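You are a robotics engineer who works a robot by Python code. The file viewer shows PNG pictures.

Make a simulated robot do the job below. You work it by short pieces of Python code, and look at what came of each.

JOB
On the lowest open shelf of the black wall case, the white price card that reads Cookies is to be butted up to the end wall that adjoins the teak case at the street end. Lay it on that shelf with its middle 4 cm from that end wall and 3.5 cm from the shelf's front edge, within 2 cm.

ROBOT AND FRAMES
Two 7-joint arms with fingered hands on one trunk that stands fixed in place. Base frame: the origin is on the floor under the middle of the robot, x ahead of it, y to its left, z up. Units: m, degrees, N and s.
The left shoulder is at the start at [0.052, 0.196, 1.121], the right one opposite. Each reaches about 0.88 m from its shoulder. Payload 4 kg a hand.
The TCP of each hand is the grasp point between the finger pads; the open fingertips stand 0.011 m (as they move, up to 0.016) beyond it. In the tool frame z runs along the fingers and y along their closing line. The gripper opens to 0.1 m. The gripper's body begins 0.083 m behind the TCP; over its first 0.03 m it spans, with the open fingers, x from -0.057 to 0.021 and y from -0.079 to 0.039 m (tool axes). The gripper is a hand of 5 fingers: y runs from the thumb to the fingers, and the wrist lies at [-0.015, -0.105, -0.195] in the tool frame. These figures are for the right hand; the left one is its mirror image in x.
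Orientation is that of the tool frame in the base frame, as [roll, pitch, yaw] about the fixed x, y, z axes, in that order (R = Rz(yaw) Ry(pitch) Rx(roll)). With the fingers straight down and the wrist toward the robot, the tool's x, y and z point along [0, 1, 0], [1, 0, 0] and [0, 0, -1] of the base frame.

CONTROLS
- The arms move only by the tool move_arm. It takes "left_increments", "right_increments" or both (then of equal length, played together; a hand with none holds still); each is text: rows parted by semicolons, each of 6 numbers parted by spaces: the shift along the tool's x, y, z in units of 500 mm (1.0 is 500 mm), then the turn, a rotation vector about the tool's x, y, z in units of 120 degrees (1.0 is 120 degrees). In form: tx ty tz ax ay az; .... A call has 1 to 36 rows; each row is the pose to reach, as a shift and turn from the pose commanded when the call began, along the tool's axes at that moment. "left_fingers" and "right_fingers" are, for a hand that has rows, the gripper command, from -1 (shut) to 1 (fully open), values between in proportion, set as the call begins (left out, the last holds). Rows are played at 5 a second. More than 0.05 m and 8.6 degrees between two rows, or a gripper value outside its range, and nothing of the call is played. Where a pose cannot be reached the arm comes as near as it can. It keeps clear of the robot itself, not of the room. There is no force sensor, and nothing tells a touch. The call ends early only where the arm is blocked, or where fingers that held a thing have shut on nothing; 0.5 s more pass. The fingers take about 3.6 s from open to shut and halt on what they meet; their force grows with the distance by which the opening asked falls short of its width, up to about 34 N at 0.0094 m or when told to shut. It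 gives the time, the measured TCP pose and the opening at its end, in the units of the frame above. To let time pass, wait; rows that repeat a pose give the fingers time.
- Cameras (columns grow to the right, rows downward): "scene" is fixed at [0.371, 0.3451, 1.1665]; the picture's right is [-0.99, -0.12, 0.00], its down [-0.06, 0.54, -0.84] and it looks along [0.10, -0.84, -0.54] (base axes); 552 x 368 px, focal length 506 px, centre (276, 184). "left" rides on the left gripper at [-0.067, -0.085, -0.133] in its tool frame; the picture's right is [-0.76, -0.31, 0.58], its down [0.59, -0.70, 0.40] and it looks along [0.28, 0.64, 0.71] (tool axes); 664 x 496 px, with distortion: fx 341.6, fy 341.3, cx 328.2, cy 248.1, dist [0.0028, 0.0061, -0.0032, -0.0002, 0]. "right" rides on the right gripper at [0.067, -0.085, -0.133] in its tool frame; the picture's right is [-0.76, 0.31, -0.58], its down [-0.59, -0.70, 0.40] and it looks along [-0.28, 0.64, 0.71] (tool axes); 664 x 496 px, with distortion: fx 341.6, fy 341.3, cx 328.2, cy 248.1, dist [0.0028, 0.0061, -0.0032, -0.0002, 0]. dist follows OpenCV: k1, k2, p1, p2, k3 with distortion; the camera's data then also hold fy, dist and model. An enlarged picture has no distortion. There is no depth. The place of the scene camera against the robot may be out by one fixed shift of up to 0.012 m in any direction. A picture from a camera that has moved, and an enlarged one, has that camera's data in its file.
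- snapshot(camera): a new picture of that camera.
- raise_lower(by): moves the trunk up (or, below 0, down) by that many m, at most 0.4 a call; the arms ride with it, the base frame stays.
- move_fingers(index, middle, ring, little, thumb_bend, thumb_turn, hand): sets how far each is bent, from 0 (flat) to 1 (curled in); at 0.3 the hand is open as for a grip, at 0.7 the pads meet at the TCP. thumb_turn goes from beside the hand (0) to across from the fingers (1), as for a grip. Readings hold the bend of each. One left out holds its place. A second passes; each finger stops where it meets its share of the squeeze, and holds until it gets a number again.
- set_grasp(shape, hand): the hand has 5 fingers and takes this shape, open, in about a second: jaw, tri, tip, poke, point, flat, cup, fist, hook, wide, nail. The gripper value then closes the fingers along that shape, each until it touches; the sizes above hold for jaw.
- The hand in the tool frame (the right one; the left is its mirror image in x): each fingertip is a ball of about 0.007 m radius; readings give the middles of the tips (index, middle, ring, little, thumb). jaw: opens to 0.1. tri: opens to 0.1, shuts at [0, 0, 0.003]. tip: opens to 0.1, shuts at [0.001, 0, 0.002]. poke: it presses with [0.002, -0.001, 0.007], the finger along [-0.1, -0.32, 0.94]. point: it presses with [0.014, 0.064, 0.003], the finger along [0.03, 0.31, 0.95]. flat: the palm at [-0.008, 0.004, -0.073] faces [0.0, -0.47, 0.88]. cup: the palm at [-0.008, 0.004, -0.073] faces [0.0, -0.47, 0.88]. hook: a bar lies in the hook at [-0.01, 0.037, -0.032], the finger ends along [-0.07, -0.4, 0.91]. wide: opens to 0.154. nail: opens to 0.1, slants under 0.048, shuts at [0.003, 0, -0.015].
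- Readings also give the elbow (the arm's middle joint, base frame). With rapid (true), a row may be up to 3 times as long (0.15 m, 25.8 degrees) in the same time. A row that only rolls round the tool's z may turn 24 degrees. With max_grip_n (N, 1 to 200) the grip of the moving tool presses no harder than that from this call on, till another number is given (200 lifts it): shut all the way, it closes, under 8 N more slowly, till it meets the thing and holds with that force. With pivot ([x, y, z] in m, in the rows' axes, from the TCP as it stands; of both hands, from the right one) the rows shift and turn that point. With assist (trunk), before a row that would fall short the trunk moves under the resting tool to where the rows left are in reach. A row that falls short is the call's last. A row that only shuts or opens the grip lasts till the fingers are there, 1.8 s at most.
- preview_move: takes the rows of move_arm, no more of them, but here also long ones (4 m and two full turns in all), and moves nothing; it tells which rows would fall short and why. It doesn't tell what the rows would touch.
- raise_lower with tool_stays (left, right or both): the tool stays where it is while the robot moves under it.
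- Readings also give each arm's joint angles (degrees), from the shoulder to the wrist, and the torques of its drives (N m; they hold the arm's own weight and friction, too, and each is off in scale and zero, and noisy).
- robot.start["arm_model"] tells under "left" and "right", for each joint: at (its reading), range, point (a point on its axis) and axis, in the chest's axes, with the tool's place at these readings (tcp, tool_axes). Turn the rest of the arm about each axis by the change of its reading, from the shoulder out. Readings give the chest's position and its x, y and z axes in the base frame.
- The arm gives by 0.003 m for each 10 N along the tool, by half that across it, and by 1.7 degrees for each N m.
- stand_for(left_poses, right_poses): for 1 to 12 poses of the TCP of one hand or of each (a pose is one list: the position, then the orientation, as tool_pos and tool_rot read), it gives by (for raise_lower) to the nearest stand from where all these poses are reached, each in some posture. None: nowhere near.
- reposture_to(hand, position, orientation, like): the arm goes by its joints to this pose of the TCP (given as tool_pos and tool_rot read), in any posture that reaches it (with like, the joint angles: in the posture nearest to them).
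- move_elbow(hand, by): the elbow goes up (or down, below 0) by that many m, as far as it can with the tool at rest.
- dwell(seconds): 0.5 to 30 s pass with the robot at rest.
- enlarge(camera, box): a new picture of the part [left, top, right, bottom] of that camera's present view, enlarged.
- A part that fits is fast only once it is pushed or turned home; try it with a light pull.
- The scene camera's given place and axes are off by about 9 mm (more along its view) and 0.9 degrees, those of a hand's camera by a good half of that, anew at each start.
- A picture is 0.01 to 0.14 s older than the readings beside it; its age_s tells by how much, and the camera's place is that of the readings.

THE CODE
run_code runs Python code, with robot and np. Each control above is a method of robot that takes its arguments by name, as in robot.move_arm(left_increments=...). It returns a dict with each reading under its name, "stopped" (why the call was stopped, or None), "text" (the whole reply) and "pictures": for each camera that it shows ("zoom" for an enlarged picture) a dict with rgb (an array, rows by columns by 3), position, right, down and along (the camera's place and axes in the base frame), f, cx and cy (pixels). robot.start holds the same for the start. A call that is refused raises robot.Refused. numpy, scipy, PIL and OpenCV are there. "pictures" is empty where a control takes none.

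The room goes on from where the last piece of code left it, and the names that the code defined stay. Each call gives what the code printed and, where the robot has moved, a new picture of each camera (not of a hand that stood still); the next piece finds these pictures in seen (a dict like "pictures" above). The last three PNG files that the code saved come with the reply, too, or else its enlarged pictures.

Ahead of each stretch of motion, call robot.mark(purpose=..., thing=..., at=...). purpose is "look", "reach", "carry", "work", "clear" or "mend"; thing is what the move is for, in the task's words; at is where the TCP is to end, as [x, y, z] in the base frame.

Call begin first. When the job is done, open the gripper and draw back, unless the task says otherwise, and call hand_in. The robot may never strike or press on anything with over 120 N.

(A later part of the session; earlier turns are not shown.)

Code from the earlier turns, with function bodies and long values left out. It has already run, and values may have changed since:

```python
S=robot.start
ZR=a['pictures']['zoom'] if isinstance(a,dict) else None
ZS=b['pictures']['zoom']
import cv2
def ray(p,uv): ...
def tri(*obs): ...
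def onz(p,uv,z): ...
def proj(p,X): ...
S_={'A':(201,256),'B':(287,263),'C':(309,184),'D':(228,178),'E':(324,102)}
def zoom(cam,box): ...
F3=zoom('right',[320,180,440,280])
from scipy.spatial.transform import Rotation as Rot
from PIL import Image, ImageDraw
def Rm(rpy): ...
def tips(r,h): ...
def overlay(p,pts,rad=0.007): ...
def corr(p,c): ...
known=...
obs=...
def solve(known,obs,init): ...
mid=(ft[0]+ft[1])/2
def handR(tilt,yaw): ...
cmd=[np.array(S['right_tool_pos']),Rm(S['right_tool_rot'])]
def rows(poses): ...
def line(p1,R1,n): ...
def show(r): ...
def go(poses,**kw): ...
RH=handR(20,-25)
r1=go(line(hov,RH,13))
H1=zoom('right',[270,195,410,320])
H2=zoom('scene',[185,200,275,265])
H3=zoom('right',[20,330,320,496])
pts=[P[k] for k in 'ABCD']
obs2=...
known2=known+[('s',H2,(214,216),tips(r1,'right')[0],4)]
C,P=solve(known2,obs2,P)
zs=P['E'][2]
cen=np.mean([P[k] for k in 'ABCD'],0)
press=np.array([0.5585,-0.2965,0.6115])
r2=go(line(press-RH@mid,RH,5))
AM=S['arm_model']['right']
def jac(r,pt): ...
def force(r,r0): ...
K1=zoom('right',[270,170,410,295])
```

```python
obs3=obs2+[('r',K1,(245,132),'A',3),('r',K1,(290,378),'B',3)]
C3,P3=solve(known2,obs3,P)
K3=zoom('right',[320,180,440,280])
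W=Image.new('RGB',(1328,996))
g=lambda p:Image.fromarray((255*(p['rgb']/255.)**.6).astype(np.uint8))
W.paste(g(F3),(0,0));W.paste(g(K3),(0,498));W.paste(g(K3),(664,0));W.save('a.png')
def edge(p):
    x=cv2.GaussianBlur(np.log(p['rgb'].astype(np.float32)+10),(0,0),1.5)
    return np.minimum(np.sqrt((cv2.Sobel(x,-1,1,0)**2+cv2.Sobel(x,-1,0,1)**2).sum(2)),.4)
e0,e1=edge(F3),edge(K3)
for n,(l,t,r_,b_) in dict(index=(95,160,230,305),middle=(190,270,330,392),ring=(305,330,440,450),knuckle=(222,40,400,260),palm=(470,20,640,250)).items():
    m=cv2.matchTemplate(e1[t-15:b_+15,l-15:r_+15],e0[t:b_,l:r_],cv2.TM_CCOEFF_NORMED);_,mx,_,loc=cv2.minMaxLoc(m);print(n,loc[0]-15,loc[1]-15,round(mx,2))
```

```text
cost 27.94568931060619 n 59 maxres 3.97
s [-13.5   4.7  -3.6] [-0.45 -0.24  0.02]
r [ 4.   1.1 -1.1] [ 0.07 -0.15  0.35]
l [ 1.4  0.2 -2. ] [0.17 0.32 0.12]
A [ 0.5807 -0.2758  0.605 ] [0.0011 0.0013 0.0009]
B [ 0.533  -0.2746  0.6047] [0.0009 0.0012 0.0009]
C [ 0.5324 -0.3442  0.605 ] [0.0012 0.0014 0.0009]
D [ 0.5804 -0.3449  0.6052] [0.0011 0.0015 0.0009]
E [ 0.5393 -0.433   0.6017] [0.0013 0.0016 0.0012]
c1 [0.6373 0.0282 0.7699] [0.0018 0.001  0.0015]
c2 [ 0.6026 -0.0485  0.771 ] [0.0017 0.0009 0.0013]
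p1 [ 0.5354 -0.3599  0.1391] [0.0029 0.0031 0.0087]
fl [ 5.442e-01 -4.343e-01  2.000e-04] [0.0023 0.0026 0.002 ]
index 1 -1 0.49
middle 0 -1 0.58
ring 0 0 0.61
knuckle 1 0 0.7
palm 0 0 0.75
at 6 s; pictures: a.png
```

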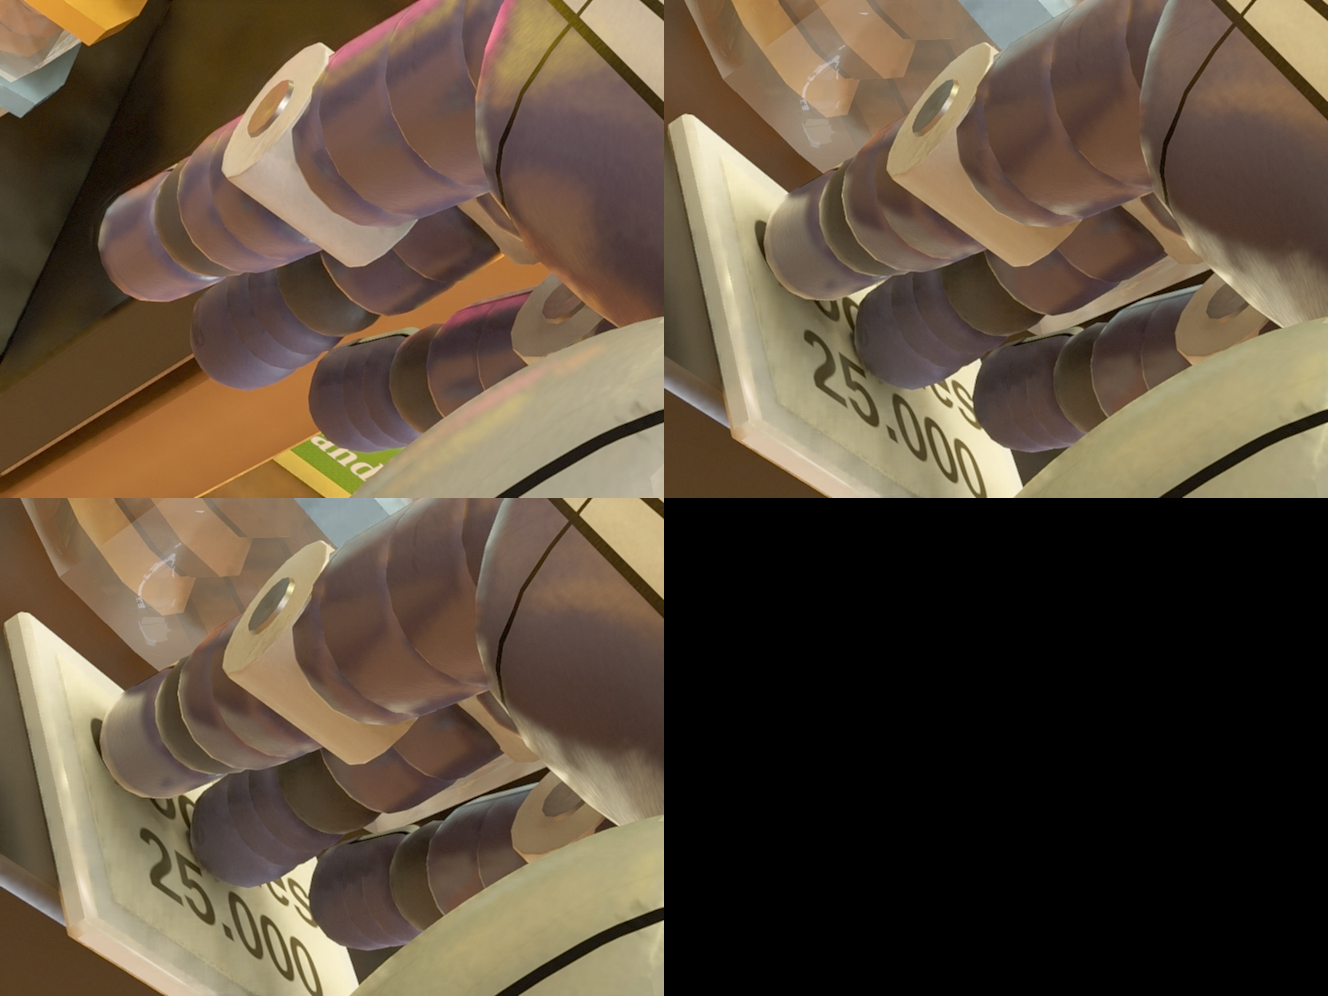

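```python
shift=np.array([0.016,-0.085,0])
p0=cmd[0].copy();dz=np.array([0,0,-0.0015])
robot.mark(purpose='work',thing='white price card that reads Cookies',at=(p0+dz+shift).round(4).tolist())
n=10
poses=[(p0+dz,RH)]+[(p0+dz+0.7*shift*(1-np.cos(np.pi*i/n))/2,RH) for i in range(1,n+1)]
r3=go(poses);print(force(r3,r1))
M1=zoom('right',[270,170,410,295]);M2=zoom('scene',[180,185,270,250])
```

```text
stopped None clock 8.4
tool_pos [0.522, -0.3344, 0.5932]
tool_rot [160.0, 11.4, 65.2]
bend [0.35, 0.3, 0.3, 0.3, 0.28, 0.98]
fingertips [[0.0063, 0.0526, -0.0002], [-0.011, 0.0564, 0.0038], [-0.0281, 0.0567, 0.0002], [-0.043, 0.053, -0.0214], [-0.0001, -0.0578, 0.0032]]
joint angles [4.9, 23.9, -16.9, 91.7, -31.0, -51.8, 57.3]
joint torques [7.21, 5.66, 3.25, 5.46, -0.69, 0.09, 0.05]
elbow [0.0735, -0.3259, 0.8023]
cmd [ 0.521  -0.3347  0.5924] tips [[0.5709, -0.3462, 0.6098], [0.5681, -0.3641, 0.6108], [0.5605, -0.3783, 0.6176]]
(array([-1.7,  2.2,  2.9]), array([-1.07,  1.81,  0.37, -1.1 ,  0.21, -0.29,  0.01]), array([ 0.52,  0.16,  0.21,  0.42, -0.15,  0.08,  0.01]))
at 9 s; pictures: scene, right, 032_zoom.png, 033_zoom.png
```

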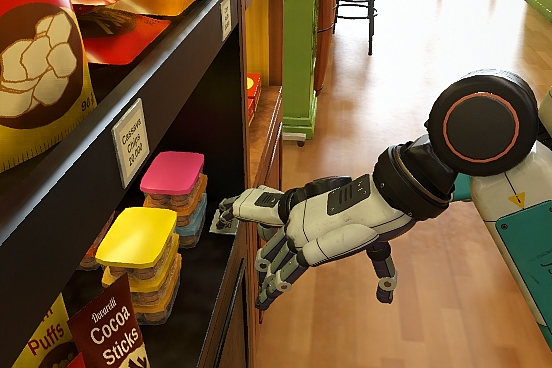

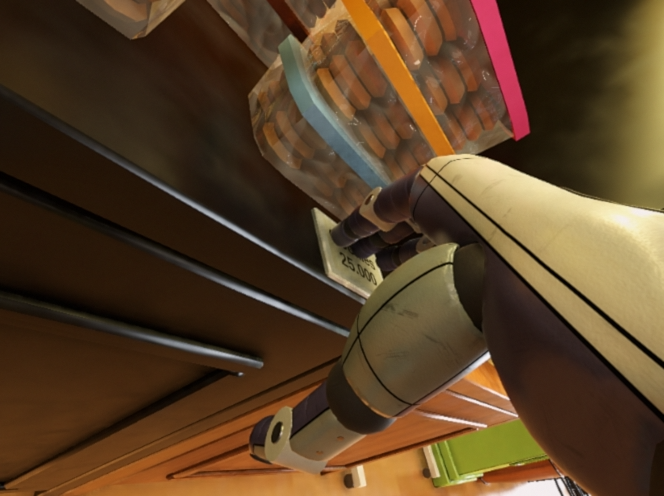

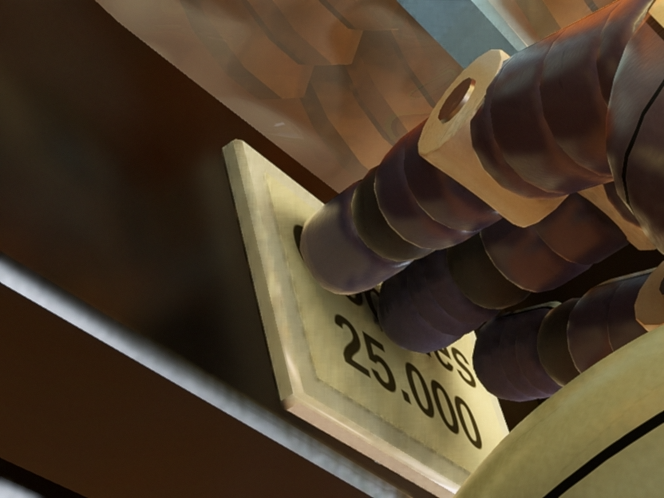

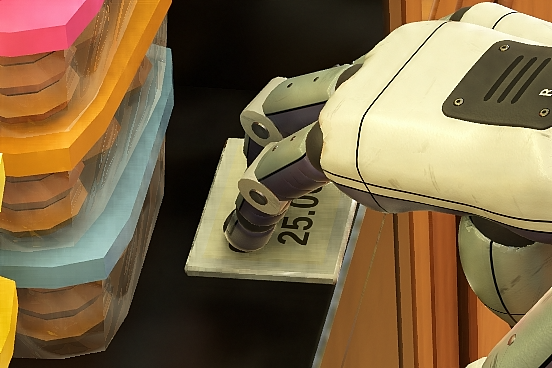

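```python
zt=P['A'][2]
def cardS(p,A,B,D):
    q=corr(p,C['s']);A,B,D=[onz(q,u,zt) for u in (A,B,D)]
    print('A',A,'B',B,'D',D,'mid',((B+D)/2).round(4),'yaw',np.degrees(np.arctan2(*(A-B)[[1,0]])).round(1));return (B+D)/2
c0=cardS(ZS,S_['A'],S_['B'],S_['D'])
c1=cardS(M2,(186,267),(336,277),(227,139))
print('E scene',onz(corr(ZS,C['s']),S_['E'],zs),'edge',onz(corr(M2,C['s']),(322,350),zs))
print('hand',onz(corr(M1,C['r']),(240,140),zt-.002),onz(corr(M1,C['r']),(295,398),zt-.002))
print(tips(r3,'right').round(4))
```

```text
A [ 0.5796 -0.2751  0.606 ] B [ 0.532 -0.275  0.606] D [ 0.5803 -0.3444  0.606 ] mid [ 0.5562 -0.3097  0.606 ] yaw -0.1
A [ 0.5868 -0.3317  0.606 ] B [ 0.5394 -0.3323  0.606 ] D [ 0.589 -0.4    0.606] mid [ 0.5642 -0.3661  0.606 ] yaw 0.7
E scene [ 0.5387 -0.4314  0.6026] edge [ 0.538  -0.3013  0.6026]
hand [ 0.5899 -0.3338  0.604 ] [ 0.5407 -0.3327  0.604 ]
[[ 0.5709 -0.3462  0.6098]
 [ 0.5681 -0.3641  0.6108]
 [ 0.5605 -0.3783  0.6176]
 [ 0.5461 -0.3836  0.6392]
 [ 0.4718 -0.3163  0.5709]]
at 9 s; pictures: none, as the robot has not moved
```

```python
pe=cmd[0]+np.array([0.008,-0.027,0])
robot.mark(purpose='work',thing='white price card that reads Cookies',at=pe.round(4).tolist())
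r4=go(line(pe,RH,6));print(force(r4,r1))
N1=zoom('right',[270,170,410,295]);N2=zoom('scene',[180,180,270,245])
```

```text
stopped None clock 10.3
tool_pos [0.5299, -0.3613, 0.5955]
tool_rot [159.5, 11.2, 65.2]
bend [0.38, 0.3, 0.3, 0.3, 0.28, 0.98]
fingertips [[0.0069, 0.0479, 0.002], [-0.011, 0.0564, 0.0038], [-0.0281, 0.0567, 0.0002], [-0.043, 0.053, -0.0214], [-0.0001, -0.0578, 0.0032]]
joint angles [5.9, 26.0, -15.4, 89.6, -28.5, -48.9, 56.8]
joint torques [5.9, 6.51, 3.34, 4.08, -0.31, -0.12, 0.04]
elbow [0.0823, -0.3424, 0.8095]
cmd [ 0.529  -0.3617  0.5924] tips [[0.5753, -0.3716, 0.6088], [0.5759, -0.391, 0.6135], [0.5682, -0.4052, 0.6203]]
(array([-3.9,  3.9,  6.8]), array([-2.38,  2.66,  0.46, -2.48,  0.59, -0.5 ,  0.  ]), array([ 0.52,  0.19,  0.23,  0.42, -0.14,  0.08,  0.01]))
at 11 s; pictures: scene, right, 036_zoom.png, 037_zoom.png
```

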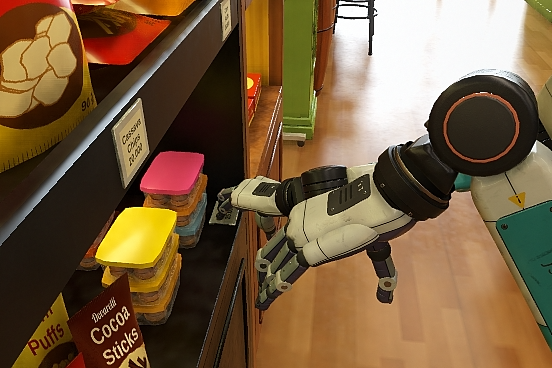

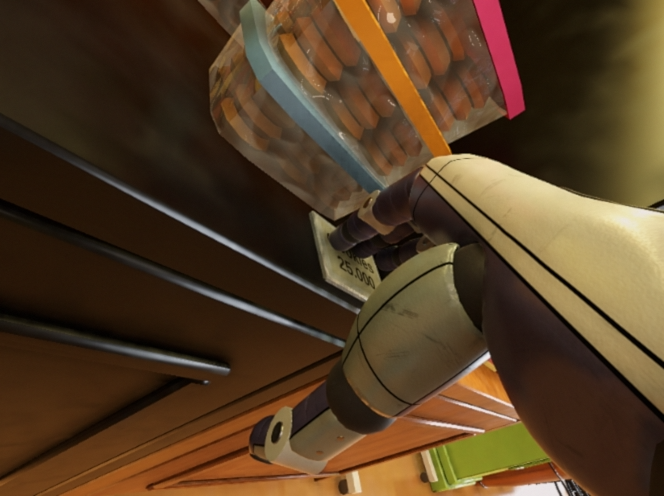

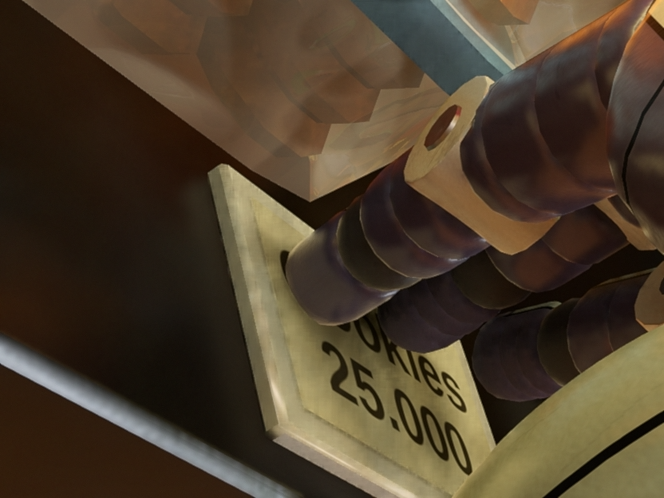

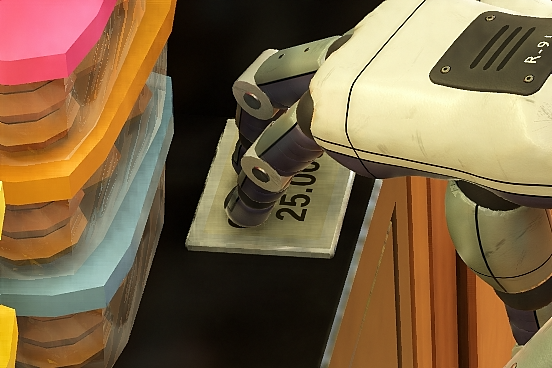

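```python
c2=cardS(N2,(187,242),(332,252),(228,119))
print('edge',onz(corr(N2,C['s']),(375,190),zs),onz(corr(N2,C['s']),(326,355),zs))
print('from wall',c2[1]+0.4320,'from edge',c2[0]-0.5375)
```

```text
A [ 0.5928 -0.3585  0.606 ] B [ 0.5457 -0.3588  0.606 ] D [ 0.5948 -0.4275  0.606 ] mid [ 0.5702 -0.3932  0.606 ] yaw 0.4
edge [ 0.5389 -0.3977  0.6026] [ 0.5389 -0.3123  0.6026]
from wall 0.038849999999999996 from edge 0.032749999999999946
at 11 s; pictures: none, as the robot has not moved
```

```python
p0=cmd[0].copy();pe=np.array([0.39,-0.335,0.72])
c1_=p0+[-0.008,0.005,0.045];c2_=p0+[-0.06,0.02,0.09];n=12
poses=[]
for i in range(1,n+1):
    s=(1-np.cos(np.pi*i/n))/2
    poses.append(((1-s)**3*p0+3*(1-s)**2*s*c1_+3*(1-s)*s*s*c2_+s**3*pe,RH))
pv=robot.preview_move(right_increments=rows(poses))['text'];print(pv);assert 'every row is in reach' in pv
robot.mark(purpose='clear',thing='white price card that reads Cookies',at=pe.tolist())
r5=go(poses)
O1=zoom('scene',[180,180,270,245]);O2=zoom('scene',[60,130,340,368])
u,v=proj(corr(r5['pictures']['right'],C['r']),np.array([.57,-.393,.605])) if 'right' in r5['pictures'] else (250,260)
O3=zoom('right',[int(u-70),int(v-60),int(u+70),int(v+60)])
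```

```text
every row is in reach
right fingertips at the last pose, as now bent (base frame): [[0.435, -0.346, 0.733], [0.437, -0.365, 0.737], [0.429, -0.379, 0.744], [0.414, -0.384, 0.765], [0.34, -0.316, 0.697]]
stopped None clock 15.6
tool_pos [0.3911, -0.3334, 0.7181]
tool_rot [160.1, 11.4, 65.2]
bend [0.3, 0.3, 0.3, 0.3, 0.28, 0.98]
fingertips [[0.006, 0.0562, 0.0], [-0.011, 0.0564, 0.0038], [-0.0281, 0.0567, 0.0002], [-0.043, 0.053, -0.0214], [-0.0001, -0.0578, 0.0032]]
joint angles [-19.0, 34.4, -7.8, 132.1, -24.3, -69.8, 52.5]
joint torques [2.74, 6.26, 3.83, 6.2, -0.99, 0.33, 0.02]
elbow [-0.0394, -0.384, 0.8493]
cmd [ 0.39  -0.335  0.72 ] tips [[0.4431, -0.3468, 0.7357], [0.4372, -0.3632, 0.7356], [0.4296, -0.3774, 0.7424]]
at 16 s; pictures: scene, right, 041_zoom.png, 042_zoom.png, 043_zoom.png
```

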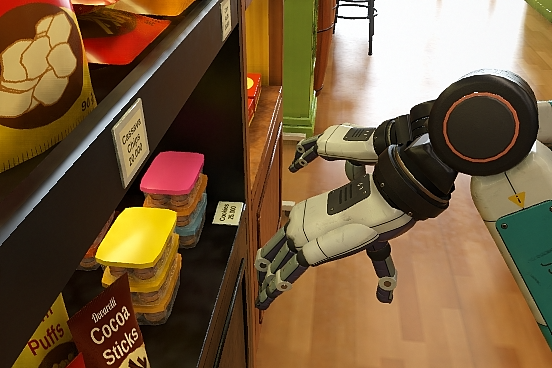

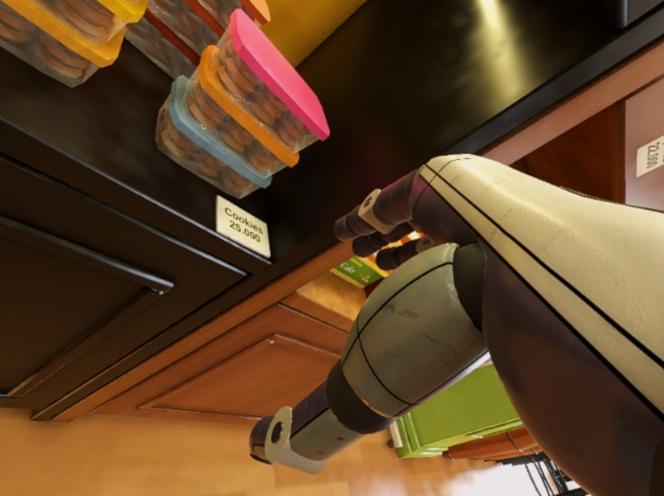

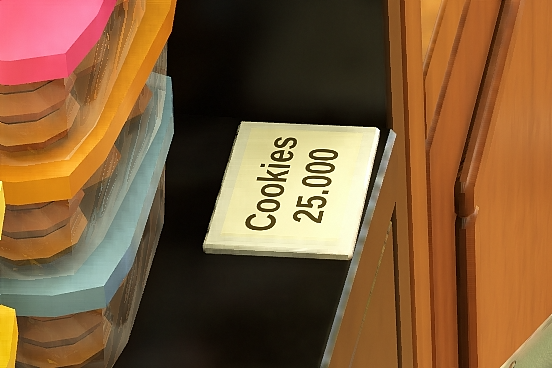

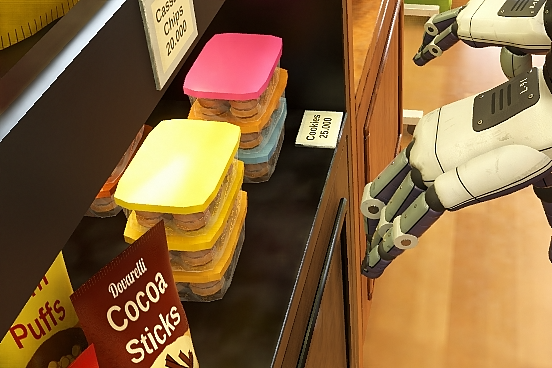

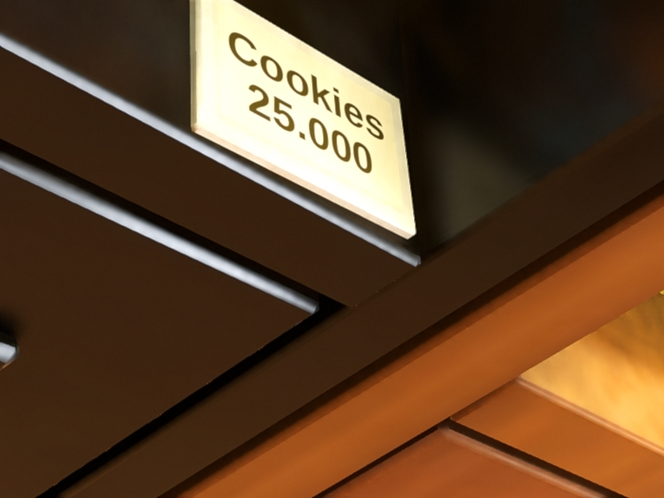

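```python
c3=cardS(O1,(204,244),(351,254),(241,122))
E=onz(corr(O1,C['s']),(395,132),zs);print('corner',E,'scene: from wall',c3[1]-E[1],'from edge',c3[0]-E[0])
q=corr(O3,C['r']);B_,D_,E_=onz(q,(197,122),zt),onz(q,(400,99),zt),onz(q,(420,263),zs)
print('hand cam: from edge, wall',((B_+D_)/2-E_)[:2])
```

```text
A [ 0.5872 -0.3581  0.606 ] B [ 0.5395 -0.3585  0.606 ] D [ 0.59   -0.4263  0.606 ] mid [ 0.5648 -0.3924  0.606 ] yaw 0.5
corner [ 0.538  -0.4313  0.6026] scene: from wall 0.038900000000000046 from edge 0.02674999999999994
hand cam: from edge, wall [0.0279 0.0398]
at 16 s; pictures: none, as the robot has not moved
```

Request:
hand_in()

```text
Handed in.
```

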